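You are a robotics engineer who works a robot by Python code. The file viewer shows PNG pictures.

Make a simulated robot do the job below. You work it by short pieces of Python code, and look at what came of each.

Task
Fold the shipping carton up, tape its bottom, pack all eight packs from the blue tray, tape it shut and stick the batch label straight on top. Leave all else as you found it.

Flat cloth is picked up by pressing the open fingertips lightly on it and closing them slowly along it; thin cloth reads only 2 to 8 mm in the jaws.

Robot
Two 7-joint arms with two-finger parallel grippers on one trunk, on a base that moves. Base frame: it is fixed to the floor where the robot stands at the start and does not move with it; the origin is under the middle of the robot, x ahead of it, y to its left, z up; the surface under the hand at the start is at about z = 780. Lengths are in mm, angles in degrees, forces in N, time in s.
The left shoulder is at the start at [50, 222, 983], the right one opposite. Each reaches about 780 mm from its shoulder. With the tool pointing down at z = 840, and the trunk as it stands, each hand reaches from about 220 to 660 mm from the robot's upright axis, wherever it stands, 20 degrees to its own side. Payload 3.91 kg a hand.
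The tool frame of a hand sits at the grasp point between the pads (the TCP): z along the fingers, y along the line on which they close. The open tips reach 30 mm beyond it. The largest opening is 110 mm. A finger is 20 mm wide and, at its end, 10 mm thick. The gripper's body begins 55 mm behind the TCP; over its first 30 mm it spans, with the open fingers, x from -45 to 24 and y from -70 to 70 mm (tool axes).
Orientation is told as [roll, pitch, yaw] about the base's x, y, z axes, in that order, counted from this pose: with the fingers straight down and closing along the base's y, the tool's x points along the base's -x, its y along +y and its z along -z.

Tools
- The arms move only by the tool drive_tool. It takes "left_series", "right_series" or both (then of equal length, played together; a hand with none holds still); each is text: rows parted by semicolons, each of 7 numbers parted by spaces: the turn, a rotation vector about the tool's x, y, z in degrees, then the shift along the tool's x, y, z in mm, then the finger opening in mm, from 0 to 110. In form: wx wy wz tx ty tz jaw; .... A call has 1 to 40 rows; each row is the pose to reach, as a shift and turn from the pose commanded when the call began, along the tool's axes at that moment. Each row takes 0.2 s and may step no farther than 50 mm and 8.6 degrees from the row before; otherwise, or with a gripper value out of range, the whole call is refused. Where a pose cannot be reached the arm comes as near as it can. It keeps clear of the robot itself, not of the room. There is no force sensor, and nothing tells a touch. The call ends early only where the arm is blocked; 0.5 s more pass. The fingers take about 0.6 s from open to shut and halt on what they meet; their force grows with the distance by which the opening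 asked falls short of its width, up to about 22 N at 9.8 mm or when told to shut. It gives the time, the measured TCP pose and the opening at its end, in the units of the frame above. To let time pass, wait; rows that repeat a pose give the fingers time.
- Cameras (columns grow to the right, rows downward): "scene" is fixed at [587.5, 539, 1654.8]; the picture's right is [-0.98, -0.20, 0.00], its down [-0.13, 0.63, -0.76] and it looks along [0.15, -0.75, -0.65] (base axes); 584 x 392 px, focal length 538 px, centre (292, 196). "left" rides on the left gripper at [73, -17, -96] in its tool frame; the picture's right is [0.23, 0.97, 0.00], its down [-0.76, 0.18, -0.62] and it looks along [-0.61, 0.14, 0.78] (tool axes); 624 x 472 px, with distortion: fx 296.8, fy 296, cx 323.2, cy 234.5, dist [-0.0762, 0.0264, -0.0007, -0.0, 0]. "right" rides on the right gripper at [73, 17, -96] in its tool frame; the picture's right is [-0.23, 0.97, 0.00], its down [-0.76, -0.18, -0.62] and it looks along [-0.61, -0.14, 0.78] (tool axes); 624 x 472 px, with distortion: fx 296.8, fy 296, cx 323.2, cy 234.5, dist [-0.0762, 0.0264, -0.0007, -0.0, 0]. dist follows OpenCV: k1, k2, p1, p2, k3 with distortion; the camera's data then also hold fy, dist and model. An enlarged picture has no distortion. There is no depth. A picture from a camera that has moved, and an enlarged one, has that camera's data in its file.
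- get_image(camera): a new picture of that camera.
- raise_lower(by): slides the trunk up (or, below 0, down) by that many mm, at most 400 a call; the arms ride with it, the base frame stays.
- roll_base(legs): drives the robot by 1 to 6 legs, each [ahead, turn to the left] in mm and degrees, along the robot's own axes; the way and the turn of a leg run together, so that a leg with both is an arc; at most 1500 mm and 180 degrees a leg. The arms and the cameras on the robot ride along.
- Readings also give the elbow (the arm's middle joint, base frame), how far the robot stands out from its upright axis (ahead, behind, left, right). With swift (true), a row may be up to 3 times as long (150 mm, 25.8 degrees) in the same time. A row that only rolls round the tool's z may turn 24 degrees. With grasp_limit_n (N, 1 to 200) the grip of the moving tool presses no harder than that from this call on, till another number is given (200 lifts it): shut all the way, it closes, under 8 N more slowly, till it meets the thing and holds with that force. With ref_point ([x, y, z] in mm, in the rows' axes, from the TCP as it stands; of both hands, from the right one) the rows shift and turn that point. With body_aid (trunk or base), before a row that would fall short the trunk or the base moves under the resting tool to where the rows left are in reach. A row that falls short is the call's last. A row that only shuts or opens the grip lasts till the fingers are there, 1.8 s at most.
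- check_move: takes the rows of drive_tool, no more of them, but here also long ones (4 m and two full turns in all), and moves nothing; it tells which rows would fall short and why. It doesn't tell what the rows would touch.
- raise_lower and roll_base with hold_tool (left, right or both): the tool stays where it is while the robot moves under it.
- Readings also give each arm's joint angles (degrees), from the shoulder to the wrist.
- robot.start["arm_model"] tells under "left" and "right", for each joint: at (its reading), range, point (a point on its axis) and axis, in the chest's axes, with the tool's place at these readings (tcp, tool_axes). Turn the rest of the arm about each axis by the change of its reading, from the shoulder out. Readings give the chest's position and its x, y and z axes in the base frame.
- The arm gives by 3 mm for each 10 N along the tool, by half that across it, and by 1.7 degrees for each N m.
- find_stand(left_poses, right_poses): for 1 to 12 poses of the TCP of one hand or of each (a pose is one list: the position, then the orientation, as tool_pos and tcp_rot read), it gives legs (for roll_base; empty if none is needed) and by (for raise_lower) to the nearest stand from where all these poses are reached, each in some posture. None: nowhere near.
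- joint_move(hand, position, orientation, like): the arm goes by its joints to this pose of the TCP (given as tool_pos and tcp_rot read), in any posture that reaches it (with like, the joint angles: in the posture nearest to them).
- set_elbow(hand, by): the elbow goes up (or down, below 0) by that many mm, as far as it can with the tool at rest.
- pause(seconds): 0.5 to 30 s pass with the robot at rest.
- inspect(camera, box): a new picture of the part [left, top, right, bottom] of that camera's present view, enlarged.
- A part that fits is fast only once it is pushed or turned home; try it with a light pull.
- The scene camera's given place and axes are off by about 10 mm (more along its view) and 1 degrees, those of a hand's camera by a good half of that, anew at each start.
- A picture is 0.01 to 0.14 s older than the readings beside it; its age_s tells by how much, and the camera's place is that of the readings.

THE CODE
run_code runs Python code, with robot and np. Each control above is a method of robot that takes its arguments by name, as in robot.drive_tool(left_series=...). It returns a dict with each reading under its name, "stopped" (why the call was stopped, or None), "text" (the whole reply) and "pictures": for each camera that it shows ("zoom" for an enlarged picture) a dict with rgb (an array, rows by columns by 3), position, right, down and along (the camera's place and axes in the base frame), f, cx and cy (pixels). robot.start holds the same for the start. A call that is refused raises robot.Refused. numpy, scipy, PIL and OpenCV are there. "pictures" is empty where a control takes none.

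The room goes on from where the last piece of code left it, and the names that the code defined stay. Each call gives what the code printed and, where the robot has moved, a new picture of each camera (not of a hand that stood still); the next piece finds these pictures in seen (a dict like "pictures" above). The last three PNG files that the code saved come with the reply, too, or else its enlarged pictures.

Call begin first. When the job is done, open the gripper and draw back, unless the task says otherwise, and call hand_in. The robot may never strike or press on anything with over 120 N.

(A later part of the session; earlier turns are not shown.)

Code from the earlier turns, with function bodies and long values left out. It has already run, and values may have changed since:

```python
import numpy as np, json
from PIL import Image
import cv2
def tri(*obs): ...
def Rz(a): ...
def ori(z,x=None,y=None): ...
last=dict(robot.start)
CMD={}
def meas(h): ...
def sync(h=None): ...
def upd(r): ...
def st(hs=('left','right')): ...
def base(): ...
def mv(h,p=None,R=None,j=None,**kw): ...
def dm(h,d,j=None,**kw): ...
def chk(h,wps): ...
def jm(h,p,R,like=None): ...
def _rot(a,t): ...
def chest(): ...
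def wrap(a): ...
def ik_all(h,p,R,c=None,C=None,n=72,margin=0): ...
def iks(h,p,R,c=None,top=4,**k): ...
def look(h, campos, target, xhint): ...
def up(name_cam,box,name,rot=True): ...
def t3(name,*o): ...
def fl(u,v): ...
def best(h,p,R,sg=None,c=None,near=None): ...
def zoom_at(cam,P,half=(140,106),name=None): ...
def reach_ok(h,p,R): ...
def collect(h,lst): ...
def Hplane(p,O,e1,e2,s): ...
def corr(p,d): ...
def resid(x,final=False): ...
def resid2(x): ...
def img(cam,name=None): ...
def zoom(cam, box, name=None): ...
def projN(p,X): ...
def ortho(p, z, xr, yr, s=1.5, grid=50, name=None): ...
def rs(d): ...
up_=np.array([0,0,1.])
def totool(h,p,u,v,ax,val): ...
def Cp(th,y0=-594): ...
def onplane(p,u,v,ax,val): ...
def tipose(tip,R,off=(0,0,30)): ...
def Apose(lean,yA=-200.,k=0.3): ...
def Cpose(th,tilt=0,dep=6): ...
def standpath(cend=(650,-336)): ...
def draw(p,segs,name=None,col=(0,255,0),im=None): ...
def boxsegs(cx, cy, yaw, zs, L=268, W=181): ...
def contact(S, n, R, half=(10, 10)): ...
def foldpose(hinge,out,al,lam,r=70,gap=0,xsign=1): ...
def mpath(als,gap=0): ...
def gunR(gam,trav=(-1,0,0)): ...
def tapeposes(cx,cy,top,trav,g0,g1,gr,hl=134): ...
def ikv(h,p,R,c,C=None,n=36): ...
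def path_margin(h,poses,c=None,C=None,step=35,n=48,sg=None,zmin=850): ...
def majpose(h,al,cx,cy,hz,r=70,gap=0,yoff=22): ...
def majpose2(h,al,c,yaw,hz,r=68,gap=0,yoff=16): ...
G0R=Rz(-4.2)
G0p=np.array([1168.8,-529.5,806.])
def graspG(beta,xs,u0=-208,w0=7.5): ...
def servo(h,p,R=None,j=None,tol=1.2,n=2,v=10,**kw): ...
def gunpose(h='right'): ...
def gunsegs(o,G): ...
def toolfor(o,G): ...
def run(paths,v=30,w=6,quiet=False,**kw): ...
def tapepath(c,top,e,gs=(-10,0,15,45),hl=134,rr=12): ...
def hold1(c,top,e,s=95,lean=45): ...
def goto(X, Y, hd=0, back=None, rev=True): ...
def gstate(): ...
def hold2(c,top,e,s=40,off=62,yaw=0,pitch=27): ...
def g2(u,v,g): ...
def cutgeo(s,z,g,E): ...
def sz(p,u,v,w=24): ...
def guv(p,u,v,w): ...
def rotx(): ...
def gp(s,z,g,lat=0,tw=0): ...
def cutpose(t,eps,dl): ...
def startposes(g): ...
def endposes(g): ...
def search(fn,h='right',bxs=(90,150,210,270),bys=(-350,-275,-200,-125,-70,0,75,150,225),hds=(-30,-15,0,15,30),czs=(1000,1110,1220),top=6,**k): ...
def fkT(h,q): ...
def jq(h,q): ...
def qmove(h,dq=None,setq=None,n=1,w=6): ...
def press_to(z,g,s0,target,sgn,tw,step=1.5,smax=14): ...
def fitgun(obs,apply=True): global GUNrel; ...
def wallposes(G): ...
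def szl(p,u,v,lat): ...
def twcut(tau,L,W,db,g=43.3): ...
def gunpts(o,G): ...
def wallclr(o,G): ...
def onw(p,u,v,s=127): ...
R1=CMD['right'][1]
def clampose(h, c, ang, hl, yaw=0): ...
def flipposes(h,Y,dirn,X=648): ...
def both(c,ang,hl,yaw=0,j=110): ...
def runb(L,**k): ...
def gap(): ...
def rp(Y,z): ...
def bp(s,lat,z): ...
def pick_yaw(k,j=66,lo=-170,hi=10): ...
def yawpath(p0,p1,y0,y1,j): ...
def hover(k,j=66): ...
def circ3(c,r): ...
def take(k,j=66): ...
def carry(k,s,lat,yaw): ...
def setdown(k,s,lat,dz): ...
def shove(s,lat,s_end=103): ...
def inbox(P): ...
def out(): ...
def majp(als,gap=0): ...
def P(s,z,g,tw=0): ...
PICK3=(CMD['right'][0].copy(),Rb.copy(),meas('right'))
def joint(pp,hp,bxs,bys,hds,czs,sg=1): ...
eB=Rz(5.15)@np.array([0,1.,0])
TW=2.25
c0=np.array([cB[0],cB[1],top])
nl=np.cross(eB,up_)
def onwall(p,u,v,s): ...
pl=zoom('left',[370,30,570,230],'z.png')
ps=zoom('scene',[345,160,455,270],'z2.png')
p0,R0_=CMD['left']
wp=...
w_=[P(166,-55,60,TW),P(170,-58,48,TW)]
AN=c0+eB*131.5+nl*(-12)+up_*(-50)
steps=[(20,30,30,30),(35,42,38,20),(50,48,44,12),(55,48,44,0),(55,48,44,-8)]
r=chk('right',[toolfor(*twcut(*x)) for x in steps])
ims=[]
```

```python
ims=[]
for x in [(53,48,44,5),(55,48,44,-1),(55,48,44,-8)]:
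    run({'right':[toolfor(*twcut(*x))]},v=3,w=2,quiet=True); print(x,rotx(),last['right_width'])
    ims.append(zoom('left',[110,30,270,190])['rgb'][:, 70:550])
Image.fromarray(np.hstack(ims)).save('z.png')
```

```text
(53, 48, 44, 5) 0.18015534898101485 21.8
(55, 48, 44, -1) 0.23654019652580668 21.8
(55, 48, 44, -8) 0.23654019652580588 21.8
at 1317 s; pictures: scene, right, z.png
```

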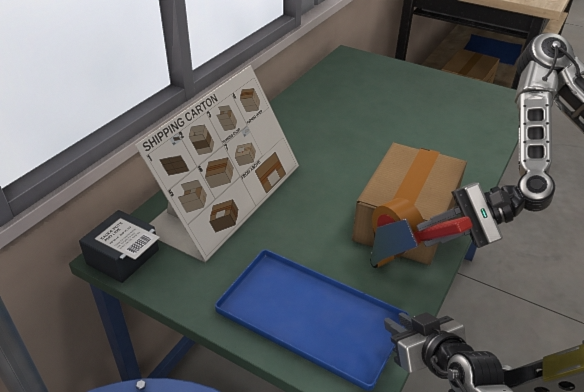

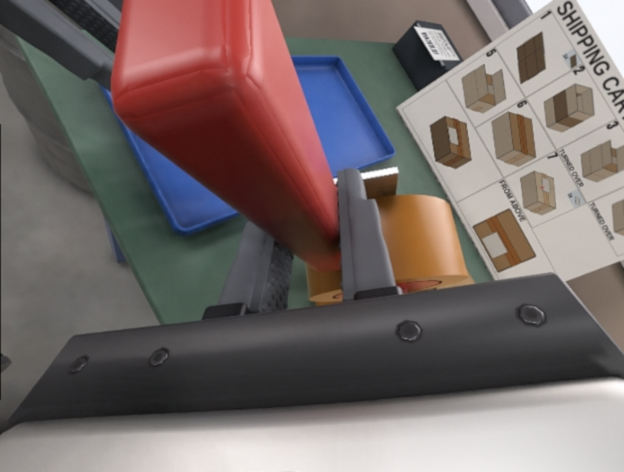

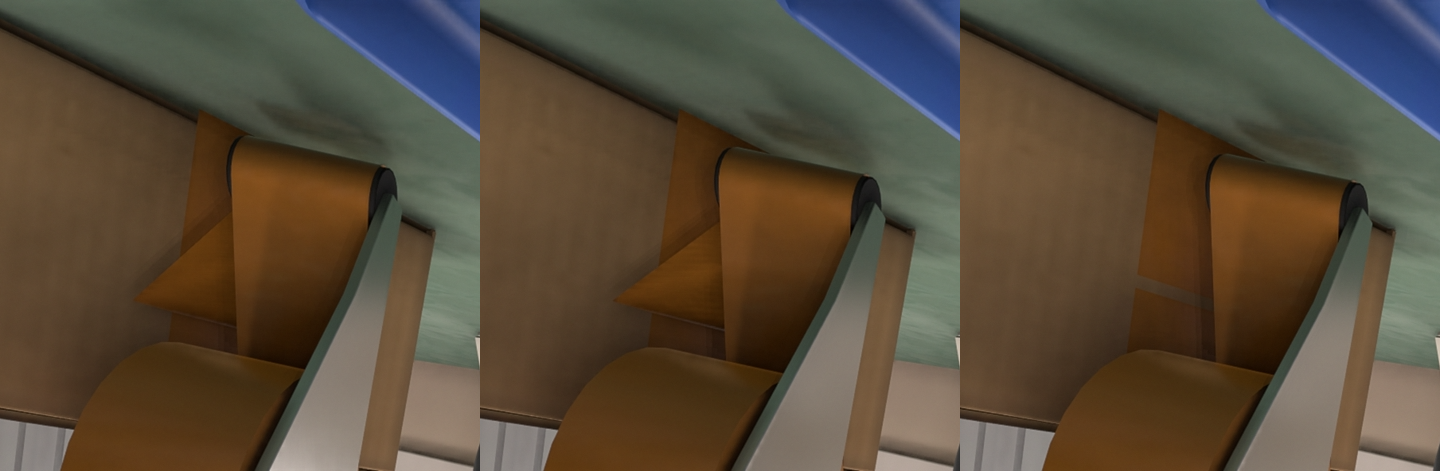

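```python
o,G=twcut(50,40,50,25)
wr=[toolfor(o,G),P(200,10,45,20),P(150,110,35,10),P(-150,140,15,10)]
r=chk('right',wr)
if 'every row' in r['text']:
    run({'right':wr[:1]},v=6,quiet=True); run({'right':wr[1:]},v=20,w=4)
ps=zoom('scene',[335,125,485,275],'z2.png')
```

```text
every row is in reach
right p [ 643.9 -412.7 1247.4] err [ 3.2 -0.1 -4. ] aerr 0.5 z [0.83, 0.1, -0.55] x [0.48, 0.35, 0.8] w 21.8 q [135, 73, -86, 100, -98, 85, 13] elb [334, -576, 1150]
at 1326 s; pictures: scene, right, z2.png
```

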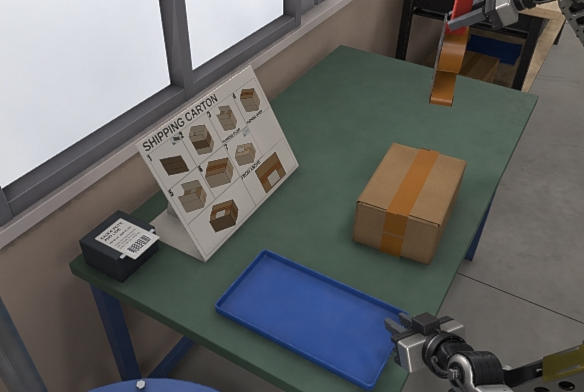

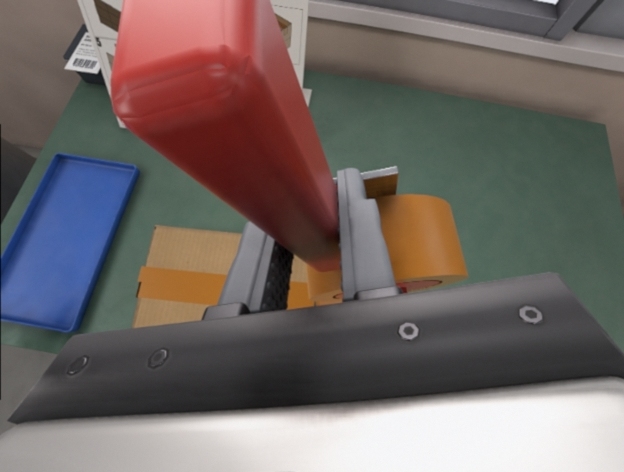

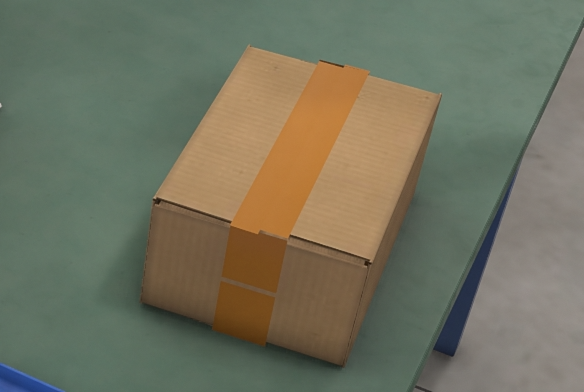

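```python
run({'left':[(np.array([520,200,1000.]),Rz(25)@CMD['left'][1],20)]},v=25,quiet=True)
r=upd(robot.raise_lower(by=70)); sync()
pb,Rb=toolfor(G0p,G0R)
for c,hd in [((284,-99,1145),10),((284,-99,1145),16),((284,-130,1145),8),((290,-150,1145),8)]:
    o=ikv('right',pb,Rb,np.array(c,float),Rz(hd),72)
    if o is None: print(c,hd,'none'); continue
    Q,M,E=o; k=np.where((Q[:,5]>0)&(E[:,2]>1050))[0]; i=k[M[k].argmax()]; print(c,hd,round(M[i]),np.round(Q[i]),np.round(E[i]))
base(); st()
```

```text
(284, -99, 1145) 10 27 [ 81.   4. 116.  52. 113.  42. 119.] [ 665. -296. 1091.]
(284, -99, 1145) 16 30 [ 80.   7. 113.  60. 121.  46. 113.] [ 685. -274. 1087.]
(284, -130, 1145) 8 25 [  84.   44. -121.   53.  -92.   29. -147.] [ 612. -506. 1111.]
(290, -150, 1145) 8 33 [  81.   46. -114.   58. -104.   33. -139.] [ 613. -532. 1104.]
base T [ 119.3 -108.1] hd 10.4 chest [ 120.6 -107.8 1143.4] trunk [-388.0, 94.0] out [488.0, 293.0, 576.0, 561.0] t 1329.0
left p [ 520.6  200.3 1069.6] err [0. 0. 0.] aerr 0.0 z [0.85, -0.17, -0.51] x [-0.5, 0.09, -0.86] w 19.5 q [50, 77, -41, 136, 55, -54, 42] elb [145, 414, 1103]
right p [ 642.8 -413.  1318. ] err [0. 0. 0.] aerr 0.0 z [0.83, 0.1, -0.55] x [0.48, 0.35, 0.8] w 21.8 q [137, 73, -88, 100, -97, 85, 13] elb [335, -578, 1222]
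at 1329 s; pictures: scene, right, left
```

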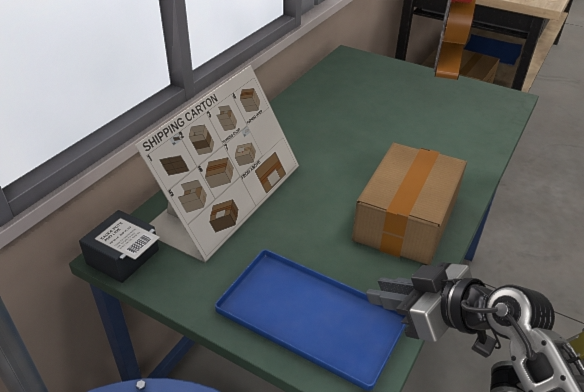

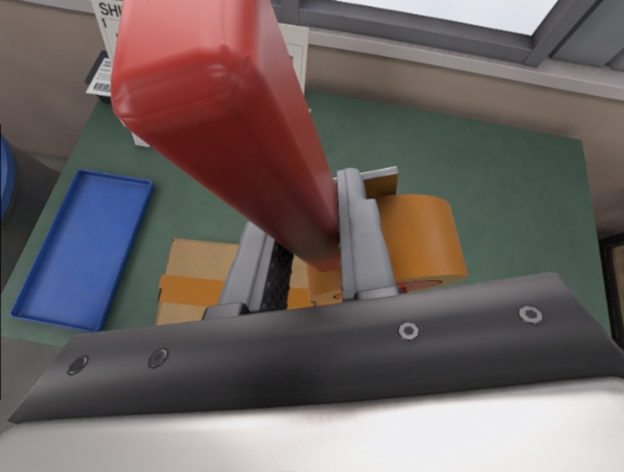

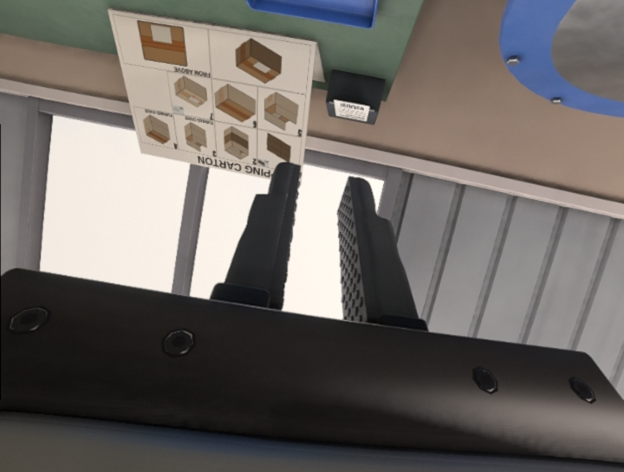

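```python
r=upd(robot.roll_base(legs=[[0,-43.5],[155,0],[0,39],[36,0]])); sync(); base(); print(r['stopped'])
P1=np.array([780,-640,1220.])
r=chk('right',[(P1,R1@Rz(-30))])
if 'every row' in r['text']:
    run({'right':[(P1,R1@Rz(-30))]},v=20,w=4,quiet=True)
    run({'right':[(P1,R1@Rz(-80)),(P1,R1@Rz(-130))]},w=5,quiet=True)
    pb,Rb=PICK3[0],PICK3[1]
    wp=[(np.array([860,-600,1080.]),Rb@Rz(10)),(pb+[0,0,45],Rb)]
    r=chk('right',wp)
    if 'every row' in r['text']: run({'right':wp},v=20,w=4)
zoom('scene',[270,60,390,160],'z.png')
```

```text
base T [ 284.9 -186.6] hd 6.5 chest [ 285.8 -186.2 1143.6] trunk [-385.0, 97.0] out [488.0, 293.0, 576.0, 561.0] t 1334.9
None
every row is in reach
every row is in reach
right p [ 965.5 -482.8  861. ] err [ 0.1 -0.8  0.2] aerr 0.4 z [0.55, -0.06, -0.83] x [-0.83, 0.07, -0.55] w 21.8 q [85, 45, -106, 64, -110, 44, -135] elb [604, -573, 1117]
at 1347 s; pictures: scene, right, left, z.png
```

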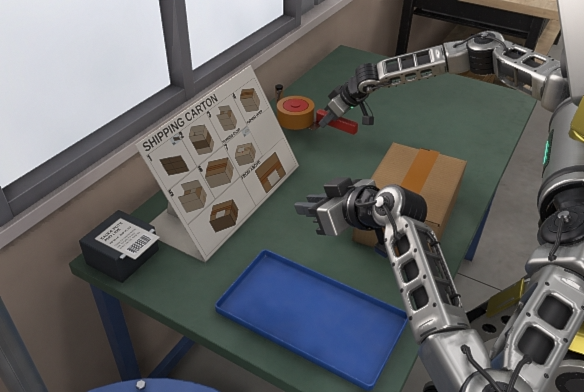

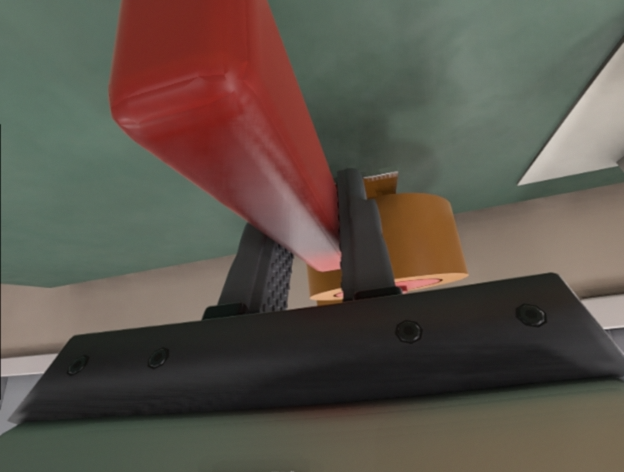

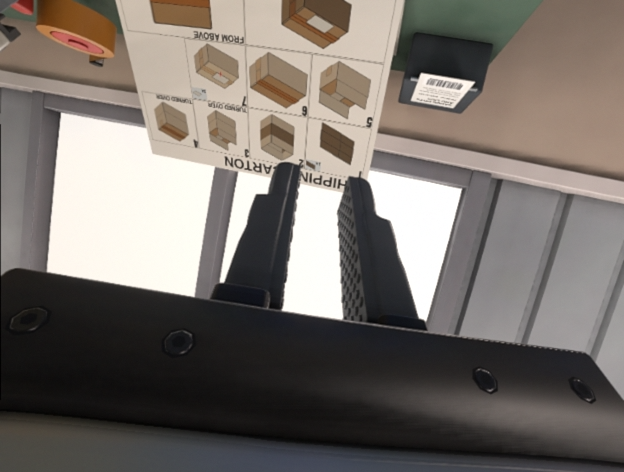

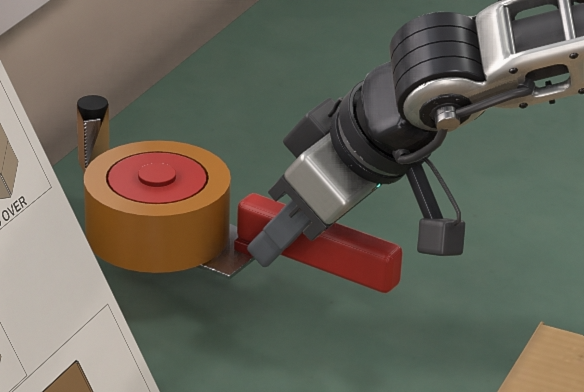

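```python
run({'right':[(pb+[0,0,8],Rb)]},v=8,quiet=True)
run({'right':[(pb+[0,0,-0.5],Rb)]},v=2)
run({'right':[(None,None,j) for j in (18,22,26,32,45,60)]},quiet=True)
run({'right':[(pb-Rb[:,2]*50+[0,0,30],Rb,60),(np.array([820,-620,1080.]),Rb,60)]},v=20)
ps=zoom('scene',[270,60,390,160],'z.png')
a=zoom('scene',[190,135,300,245],'z2.png')
b=zoom('scene',[70,195,180,290],'z3.png')
```

```text
right p [ 966.2 -483.1  816.7] err [ 0.9 -1.1  1.4] aerr 0.7 z [0.56, -0.07, -0.83] x [-0.82, 0.07, -0.56] w 21.8 q [80, 42, -107, 59, -112, 38, -134] elb [609, -557, 1091]
right p [ 820.8 -619.6 1080.7] err [0.8 0.4 0.7] aerr 0.3 z [0.55, -0.06, -0.83] x [-0.83, 0.06, -0.56] w 59.6 q [109, 82, -93, 96, -101, 76, -155] elb [452, -686, 1157]
at 1356 s; pictures: scene, right, z.png, z2.png, z3.png
```

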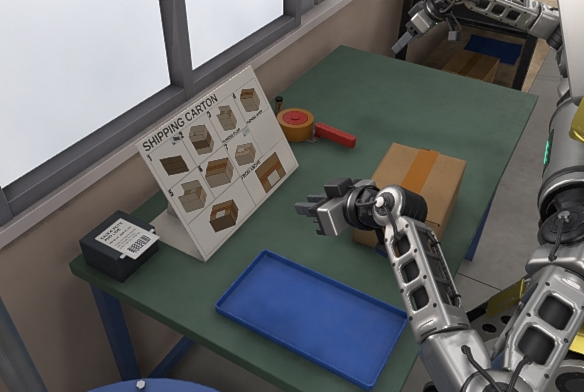

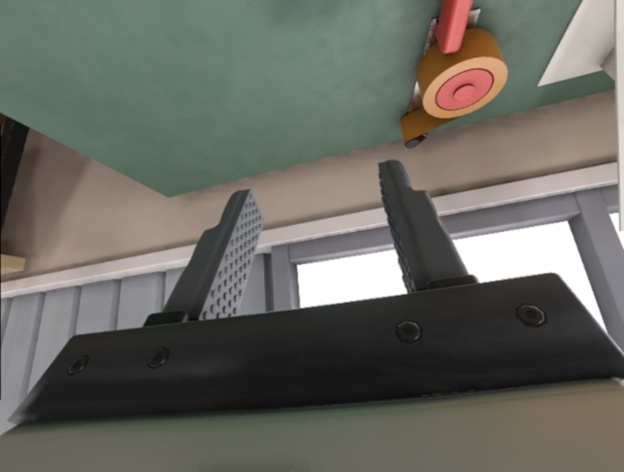

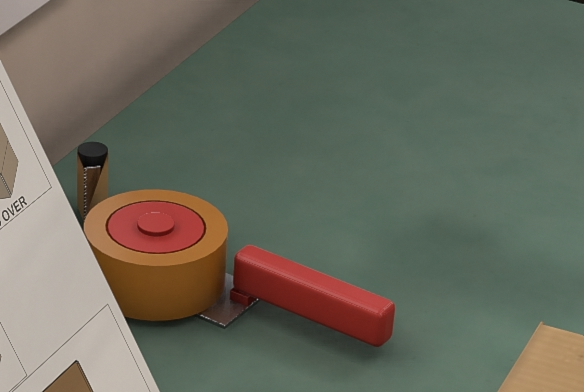

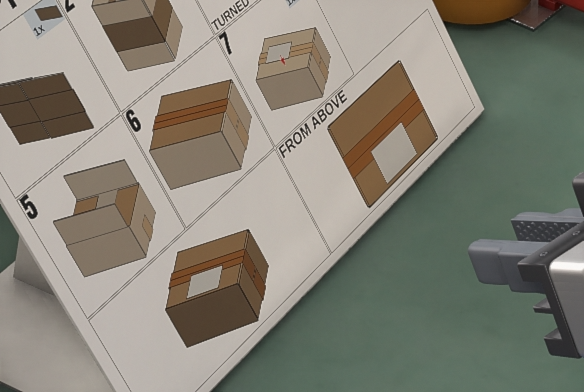

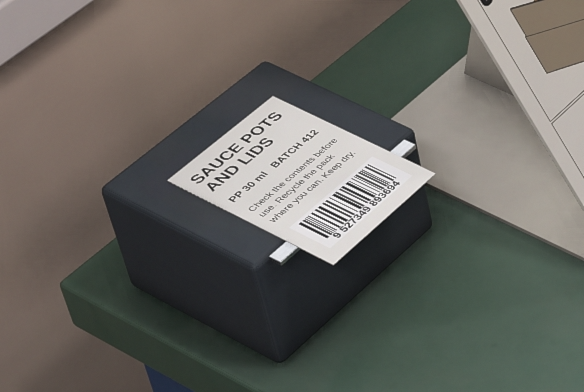

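```python
pS=b
p,R=look('left',np.array([800,130,1090.]),(1090,150,860),(0,0,-1)); print(p,R[:,2])
r=chk('left',[(p,R,90)])
if 'every row' in r['text']: run({'left':[(p,R,90)]},v=25)
pl=img('left','l.png')
```

```text
[ 904.4  141.7 1028.4] [ 0.4 -0.1 -0.9]
every row is in reach
left p [ 903.3  141.9 1030.2] err [-1.1  0.1  1.8] aerr 0.1 z [0.39, -0.1, -0.91] x [-0.92, -0.06, -0.39] w 89.4 q [81, 29, -53, 56, 65, -87, 15] elb [562, 203, 1109]
at 1359 s; pictures: scene, left, l.png
```

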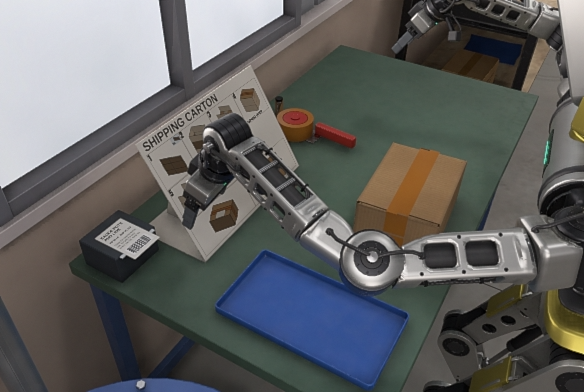

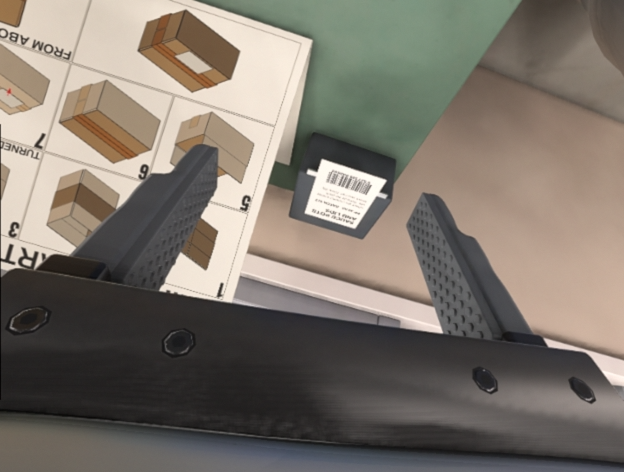

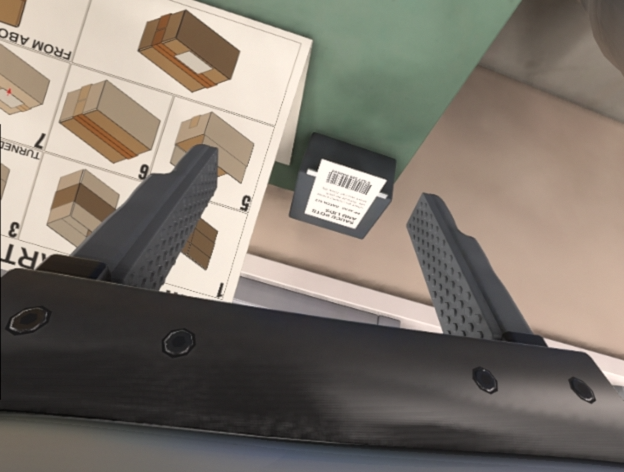

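```python
pL=zoom('left',[270,120,420,245],'z.png')
```

```text
at 1359 s; pictures: z.png
```

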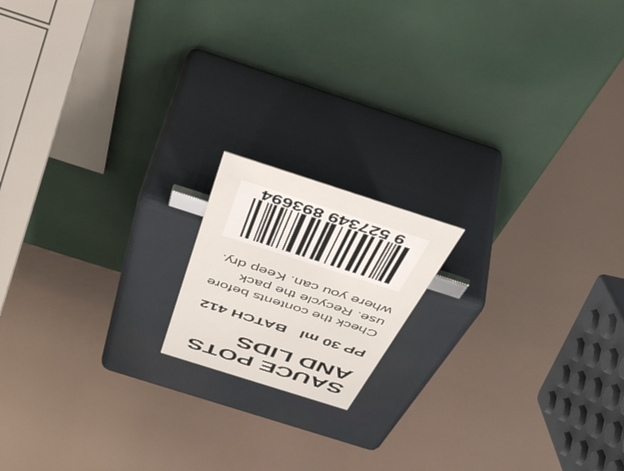

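```python
LC={}
for nm,a_,b_ in [('front right',(223,151),(435,173)),('front left',(465,230),(334,265)),('back left',(347,410),(168,182)),('back right',(161,352),(273,96)),('peel R front',(173,186),(415,146)),('peel L front',(470,282),(279,263)),('body front-left bot',(501,152),(277,362)),('body front-right bot',(193,49),(431,228)),('body back-left top',(373,450),(102,190)),('body back-right top',(103,367),(263,61))]:
    r=tri((pL,*a_),(pS,*b_)); LC[nm]=r[0]; print(nm,r)
for a_,b_ in (('front right','front left'),('back right','back left'),('front right','back right'),('front left','back left')):
    d=LC[b_]-LC[a_]; print(a_,b_,np.linalg.norm(d),np.degrees(np.arctan2(d[1],d[0])))
```

```text
front right (array([1053.3,  139.8,  851.6]), [1.2, 1.2])
front left (array([1051. ,  217. ,  852.8]), [0.9, 0.9])
back left (array([1166.7,  218.2,  852.5]), [0.7, 0.7])
back right (array([1168.3,  141.2,  852.2]), [1.2, 1.2])
peel R front (array([1078.3,  128.1,  849.1]), [1.3, 1.3])
peel L front (array([1076.5,  229.4,  850.3]), [1.6, 1.6])
body front-left bot (array([1087. ,  238.5,  777.7]), [2.1, 2.1])
body front-right bot (array([1088.5,  120. ,  775.3]), [0.7, 0.7])
body back-left top (array([1193.9,  238.7,  849.9]), [0.5, 0.5])
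body back-right top (array([1197.2,  120.6,  848.9]), [1.2, 1.2])
front right front left 77.30038588412684 91.75219809744704
back right back left 77.07385244383924 91.21435246230558
front right back right 114.96106464192165 0.6956190090069355
front left back left 115.68800563745263 0.5922548857290766
at 1359 s; pictures: none, as the robot has not moved
```

```python
LF=np.array([1052.2,178.4,852.5]); LY=0.8
def labpose(depth,th=6,dz=0,side=1):
    # depth: how far the fingertips reach past the label's front edge
    d=Rz(LY)@np.array([1,0,0.]); t=np.radians(th); z=d*np.cos(t)-up_*np.sin(t); R=ori(z,x=side*np.cross(up_,d))
    return LF+d*(depth-8)+up_*dz-z*22,R
def applypose(s_tip,lat,hz,th=10,side=1):
    d=-eB; t=np.radians(th); z=d*np.cos(t)-up_*np.sin(t); R=ori(z,x=side*np.cross(up_,d))
    return c0+eB*s_tip+nl*lat+up_*hz-z*30,R
pp=[labpose(-80,dz=30),labpose(17),labpose(-60,dz=60)]
pa_=[applypose(60,-46,60),applypose(42,-46,12)]
res=[]
for bx in (270,300):
  for by in (-130,-90,-50,0):
    for hd in (-10,0,10):
      for cz in (1000,1060,1120):
        for sg in (1,-1):
          c=np.array([bx,by,cz],float); m,q=path_margin('left',pp,c,Rz(hd),sg=sg,zmin=900); m2,q2=path_margin('left',pa_,c,Rz(hd),sg=sg,zmin=900)
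          if m>0: res.append((round(min(m,m2)),round(m),round(m2),bx,by,hd,cz,sg,np.round(q[1]).astype(int).tolist(),None if q2 is None else np.round(q2[1]).astype(int).tolist()))
for x in sorted(res,key=lambda x:-x[0])[:12]: print(x)
```

```text
(22, 47, 22, 300, 0, 0, 1000, -1, [70, 26, -79, 64, -15, -38, 2], [70, 9, -84, 118, 29, -30, -45])
(20, 49, 20, 270, 0, -10, 1060, -1, [54, 31, -57, 60, -30, -32, 1], [58, 21, -81, 118, 22, -27, -50])
(19, 44, 19, 270, 0, -10, 1000, -1, [67, 38, -74, 67, -15, -38, 1], [118, 9, -125, 121, -34, -35, 56])
(19, 49, 19, 300, 0, -10, 1120, -1, [42, 29, -48, 61, -44, -31, 7], [41, 19, -78, 116, 17, -26, -62])
(16, 42, 16, 300, 0, -10, 1060, -1, [49, 35, -55, 71, -28, -37, -3], [56, 19, -82, 122, 15, -32, -45])
(14, 46, 14, 300, -50, 0, 1000, -1, [67, 31, -73, 65, -15, -32, -2], [118, 8, -123, 126, -40, -34, 59])
(14, 37, 14, 300, 0, -10, 1000, -1, [64, 42, -72, 78, -14, -44, 0], [123, 4, -127, 126, -30, -43, 59])
(12, 49, 12, 270, -50, -10, 1060, -1, [50, 35, -49, 60, -29, -26, -4], [57, 31, -81, 126, 23, -24, -51])
(12, 49, 12, 300, -50, -10, 1120, -1, [36, 29, -32, 62, -46, -21, -3], [39, 29, -77, 124, 19, -23, -64])
(11, 44, 11, 270, -50, -10, 1000, -1, [67, 44, -76, 68, -15, -33, 4], [117, 20, -126, 129, -38, -33, 53])
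(9, 47, 9, 300, -90, 0, 1000, -1, [68, 35, -74, 64, -15, -28, 0], [116, 18, -124, 132, -44, -31, 56])
(9, 9, 12, 300, -50, -10, 1120, 1, [54, 40, -74, 62, 139, 35, -152], [94, 16, -131, 124, 133, 44, -139])
at 1359 s; pictures: none, as the robot has not moved
```

```python
Rl=labpose(0)[1]
run({'left':[(np.array([680,60,1100.]),CMD['left'][1],20)],'right':[(np.array([680,-560,1120.]),Rb,20)]},v=30,quiet=True)
r=upd(robot.roll_base(legs=[[-150,0],[0,52],[190,0],[0,-62],[52,0]])); sync(); base(); print(r['stopped']); st()
```

```text
base T [288.  -46.7] hd -3.9 chest [ 285.3  -48.3 1132.1] trunk [-375.0, 108.0] out [442.0, 293.0, 523.0, 581.0] t 1369.4
None
left p [ 718.7  122.6 1099.8] err [0. 0. 0.] aerr 0.0 z [0.37, -0.17, -0.91] x [-0.92, 0.1, -0.39] w 19.9 q [84, 53, -52, 119, 87, -103, 58] elb [556, 383, 1122]
right p [ 603.4 -487.2 1118.1] err [0. 0. 0.] aerr 0.0 z [0.53, -0.16, -0.83] x [-0.8, 0.22, -0.55] w 19.9 q [119, 97, -83, 127, -94, 96, -141] elb [283, -567, 1128]
at 1369 s; pictures: scene, right, left
```

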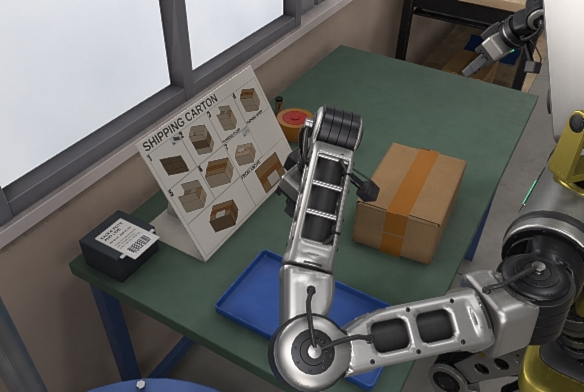

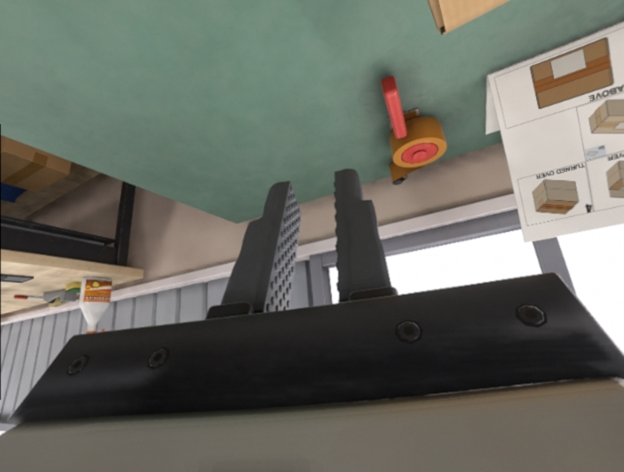

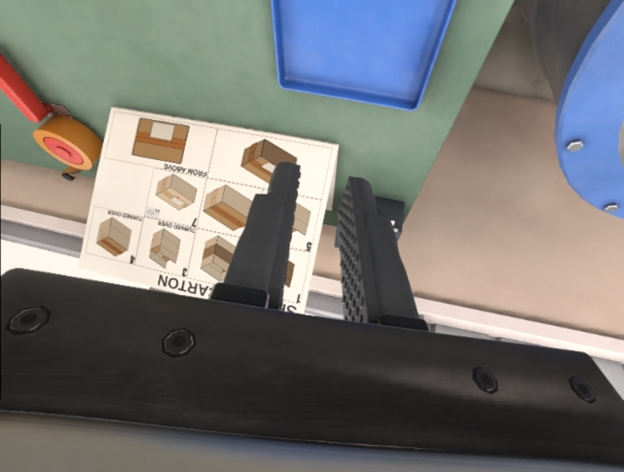

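```python
z_=zoom('left',[105,105,265,225]); Image.fromarray(z_['rgb'][::-1,::-1]).save('z.png')
r=upd(robot.raise_lower(by=-75)); sync()
p1,R1l=labpose(-160,dz=110); p2,_=labpose(-60,dz=12)
wp=[(p1,R1l,24),(p2,R1l,24)]
r=chk('left',wp+[labpose(17)+(24,)])
if 'every row' in r['text']: run({'left':wp},v=20,w=5)
```

```text
every row is in reach
left p [962.3 174.5 863. ] err [-0.  -2.6 -3.8] aerr 0.4 z [0.99, 0.01, -0.11] x [-0.01, 1.0, 0.0] w 23.4 q [67, 46, -89, 86, -23, -46, 18] elb [568, 358, 968]
at 1377 s; pictures: scene, right, left, z.png
```

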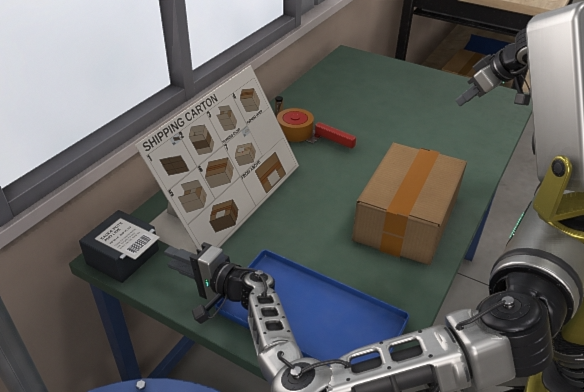

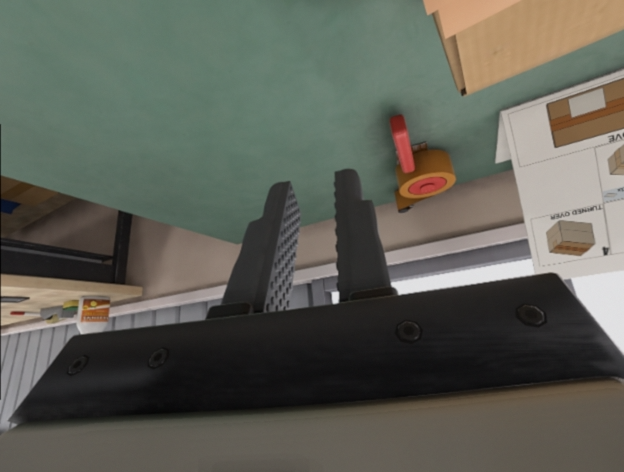

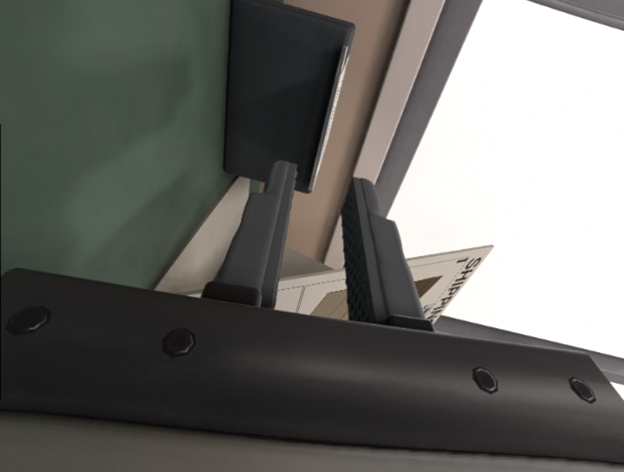

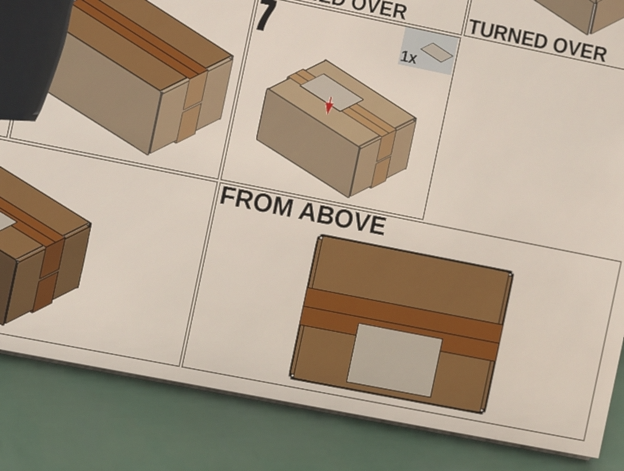

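```python
Hm=cv2.getPerspectiveTransform(np.float32([[321,235],[512,272],[483,413],[290,378]]),np.float32([[-134,91],[134,91],[134,-91],[-134,-91]]))
print(cv2.perspectiveTransform(np.float32([[[360,323],[442,338],[433,397],[347,381]]]),Hm))
pz=zoom('left',[230,20,430,220]); 
segs=[(LC['front right'],LC['front left']),(LC['front left'],LC['back left']),(LC['back left'],LC['back right']),(LC['back right'],LC['front right'])]
Image.fromarray(pz['rgb']).save('z.png'); draw(pz,segs,'z2.png'); print(pz['position'])
for k in ('front right','front left','back left','back right'): print(k,projN(pz,LC[k]))
```

```text
[[[-57.   -8.1]
  [ 57.3  -7.7]
  [ 61.8 -82.5]
  [-57.8 -82. ]]]
[871.6 243.8 859.4]
front right [[257.7 407.5]]
front left [[325.7 136.8]]
back left [[348.6  85.8]]
back right [[299.5 282.3]]
at 1377 s; pictures: z.png, z2.png
```

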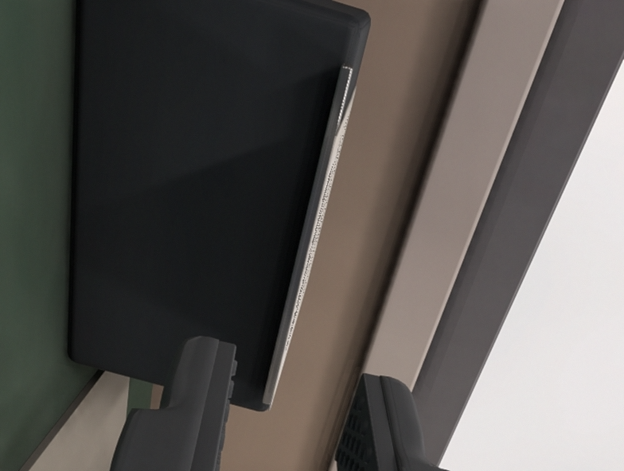

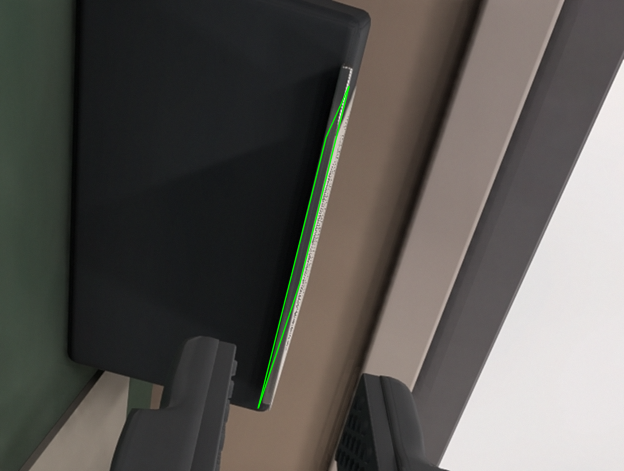

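```python
LF[2]=854.5
p,_=labpose(-12); mv('left',p,R1l,24,v=8,quiet=True); servo('left',p,n=2)
pz=zoom('left',[230,40,430,240],'z.png'); zoom('scene',[95,200,215,320],'z2.png')
m,R=meas('left'); print('bar low',min((m+R@np.array([x,y,-55]))[2] for x in (-24,24) for y in (-72,72)))
```

```text
left at [1009.9  178.9  857.2] want [1010.3  177.8  856.8]
bar low 791.6701983172346
at 1380 s; pictures: scene, left, z.png, z2.png
```

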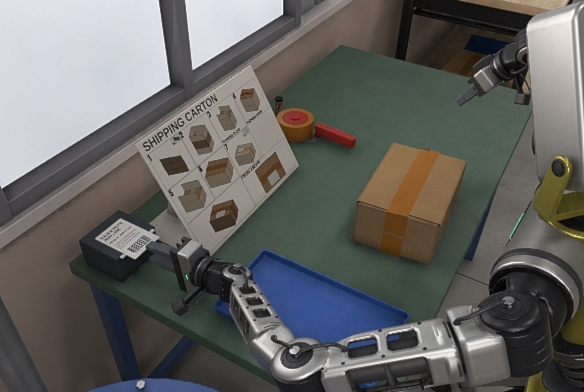

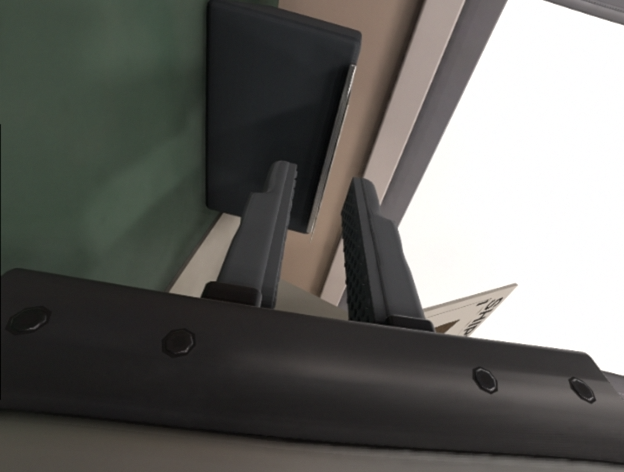

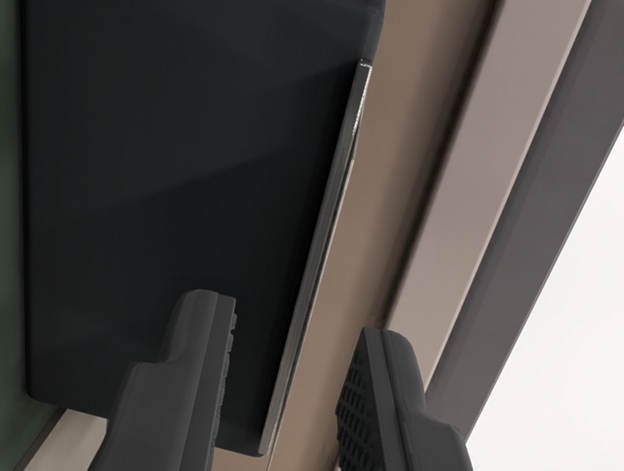

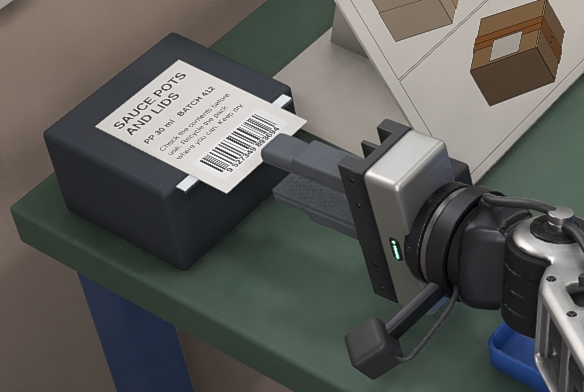

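```python
off=CMD['left'][0]-labpose(-12)[0]+[0,0,0.5]
p,_=labpose(17); mv('left',p+off,R1l,24,v=4,quiet=True); print(meas('left')[0],p)
run({'left':[(None,None,j) for j in (18,12,8)]},quiet=True)
pz=zoom('left',[230,60,430,260],'z.png')
run({'left':[(None,None,j) for j in (4,0,0)]})
zoom('left',[230,60,430,260],'z3.png'); zoom('scene',[85,195,195,300],'z2.png')
```

```text
[1039.5  179.   856.1] [1039.3  178.2  856.8]
left p [1041.4  179.2  861.8] err [ 0.7 -0.3  3.3] aerr 0.8 z [1.0, 0.01, -0.09] x [-0.01, 1.0, 0.0] w 0.2 q [68, 33, -86, 58, -29, -32, 23] elb [605, 298, 963]
at 1384 s; pictures: scene, left, z.png, z3.png, z2.png
```

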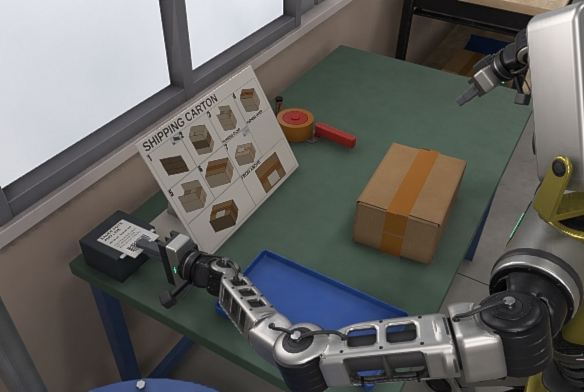

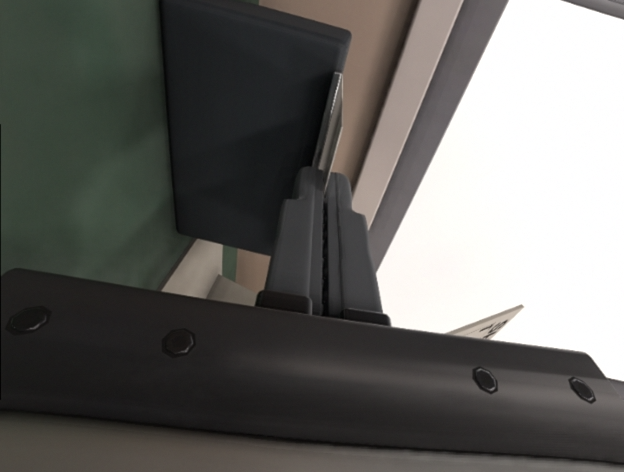

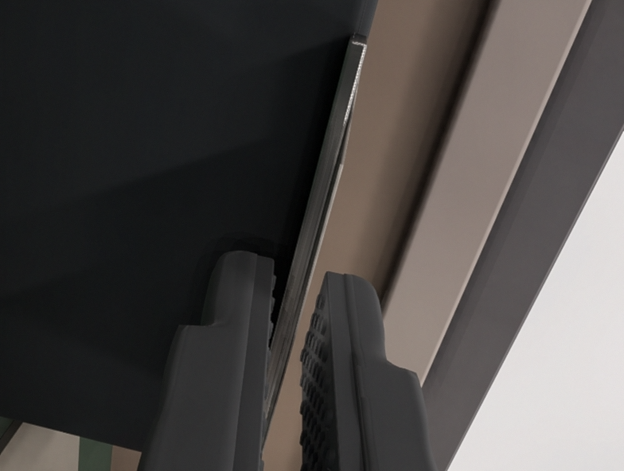

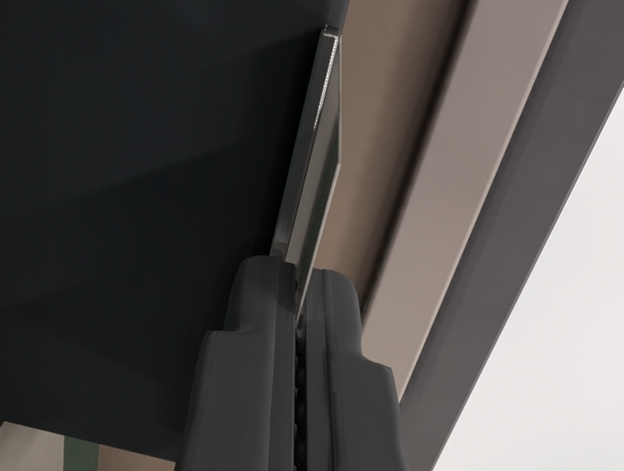

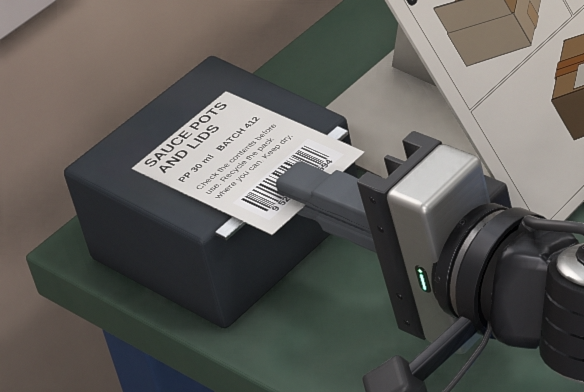

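```python
dm('left',[-4,0,10],v=3,quiet=True); dm('left',[-15,0,15],v=5)
zoom('left',[230,0,460,260],'z.png'); ps=zoom('scene',[75,185,195,300],'z2.png')
```

```text
left p [1020.6  178.6  882.9] err [-1.  -0.9 -0.6] aerr 0.4 z [0.99, 0.01, -0.11] x [-0.01, 1.0, -0.0] w 0.1 q [71, 39, -89, 69, -20, -37, 17] elb [593, 324, 982]
at 1386 s; pictures: scene, left, z.png, z2.png
```

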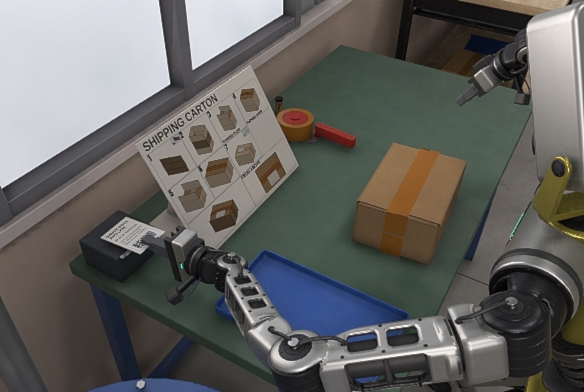

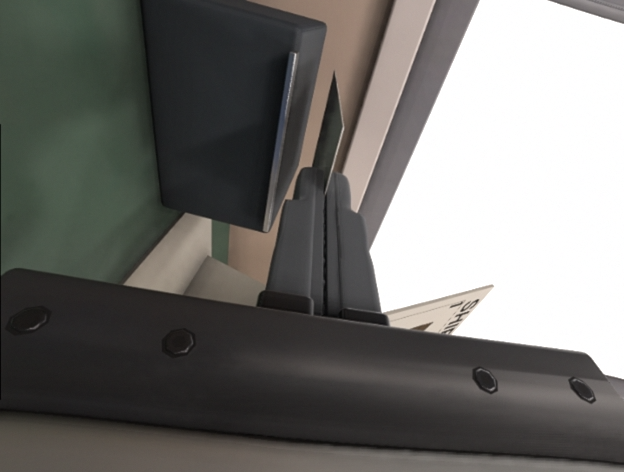

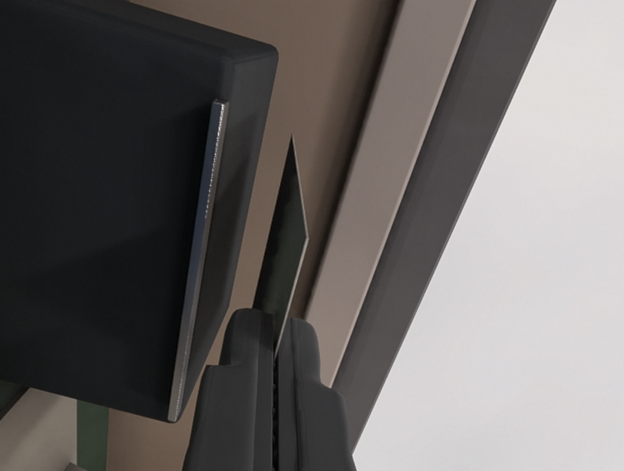

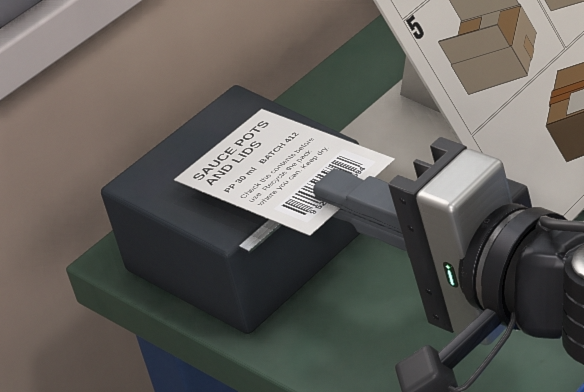

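```python
run({'left':[(np.array([900,178,930.]),R1l,0),(np.array([820,150,1000.]),Rz(-20)@R1l,0)]},v=15,w=3,quiet=True)
r=upd(robot.roll_base(legs=[[-90,0]])); sync(); base()
ph,Rh=applypose(45,-46,60,th=8)
wp=[(np.array([690,-10,1010.]),Rz(-55)@R1l,0),(ph,Rh,0)]
r=chk('left',wp+[applypose(42,-46,12,th=8)+(0,),applypose(100,-46,20,th=8)+(0,)])
if 'every row' in r['text']: run({'left':wp},v=15,w=3)
ps=zoom('scene',[350,130,490,270],'z2.png')
```

```text
base T [192.7 -45.8] hd -4.1 chest [ 194.1  -43.  1058.5] trunk [-300.0, 182.0] out [550.0, 293.0, 566.0, 581.0] t 1391.5
every row is in reach
left p [ 586.9 -211.9  967.2] err [-0.4 -0.8 -2. ] aerr 0.3 z [0.09, -0.99, -0.14] x [1.0, 0.09, -0.01] w 0.1 q [85, 24, -97, 108, 9, -4, -15] elb [543, 262, 1031]
at 1398 s; pictures: scene, right, left, z2.png
```

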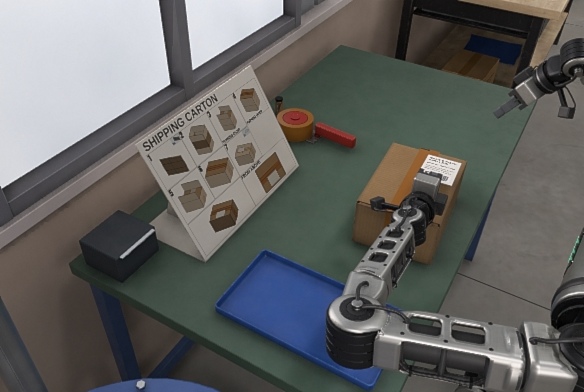

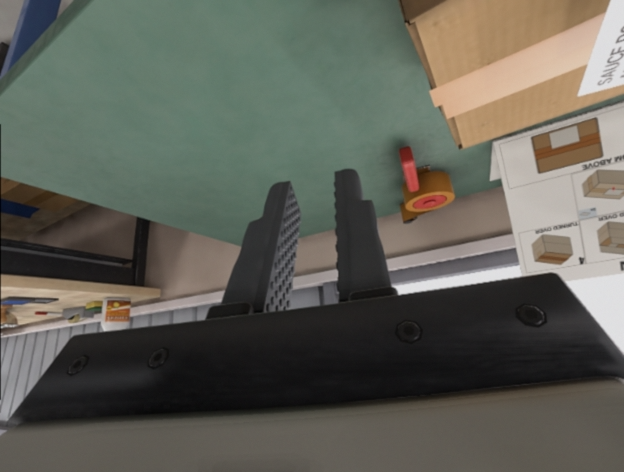

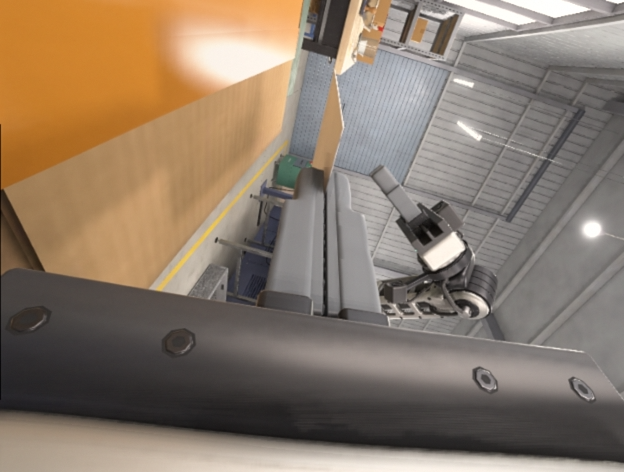

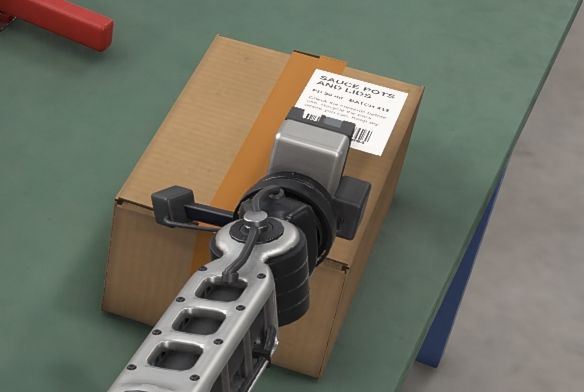

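```python
Rp=ori(-up_*np.cos(np.radians(12))+eB*np.sin(np.radians(12)),x=-eB)
pr_=c0+eB*(-90)+nl*(-46)+up_*150
o=ikv('right',pr_,Rp,*chest(),72); Q,M,E=o
for sg in (1,-1):
    k=np.where((Q[:,5]*sg>0)&(E[:,2]>1000))[0]; i=k[M[k].argmax()]; print(sg,M[i],np.round(Q[i]),E[i])
print(last['right_joint angles'])
mv('right',np.array([600,-480,1120.]),None,0,v=25,quiet=True)
k=np.where((Q[:,5]<0)&(E[:,2]>1050))[0]; i=k[M[k].argmax()]
jm('right',pr_+[0,-70,60],Rp,like=Q[i])
mv('right',pr_,Rp,70,v=15)
```

```text
1 19.714178002053686 [ 141.   55. -127.   90.  -52.   94.  109.] [ 337.3 -510.5 1194.8]
-1 19.714178002053686 [ 141.   55. -127.   90.  128.  -94.  -71.] [ 337.3 -510.5 1194.8]
[117.3, 97.1, -81.6, 127.5, -94.1, 95.2, -140.7]
right p [ 601.6 -446.  1114.9] err [-0.4 -0.9 -0.1] aerr 0.4 z [-0.02, 0.21, -0.98] x [0.09, -0.97, -0.21] w 0.1 q [140, 55, -120, 71, 124, -109, -82] elb [337, -509, 1192]
right p [ 603.2 -374.9 1054.7] err [ 1.2  0.1 -0.3] aerr 0.2 z [-0.02, 0.21, -0.98] x [0.09, -0.97, -0.21] w 70.0 q [136, 56, -120, 89, 125, -97, -69] elb [343, -513, 1182]
at 1407 s; pictures: scene, right
```

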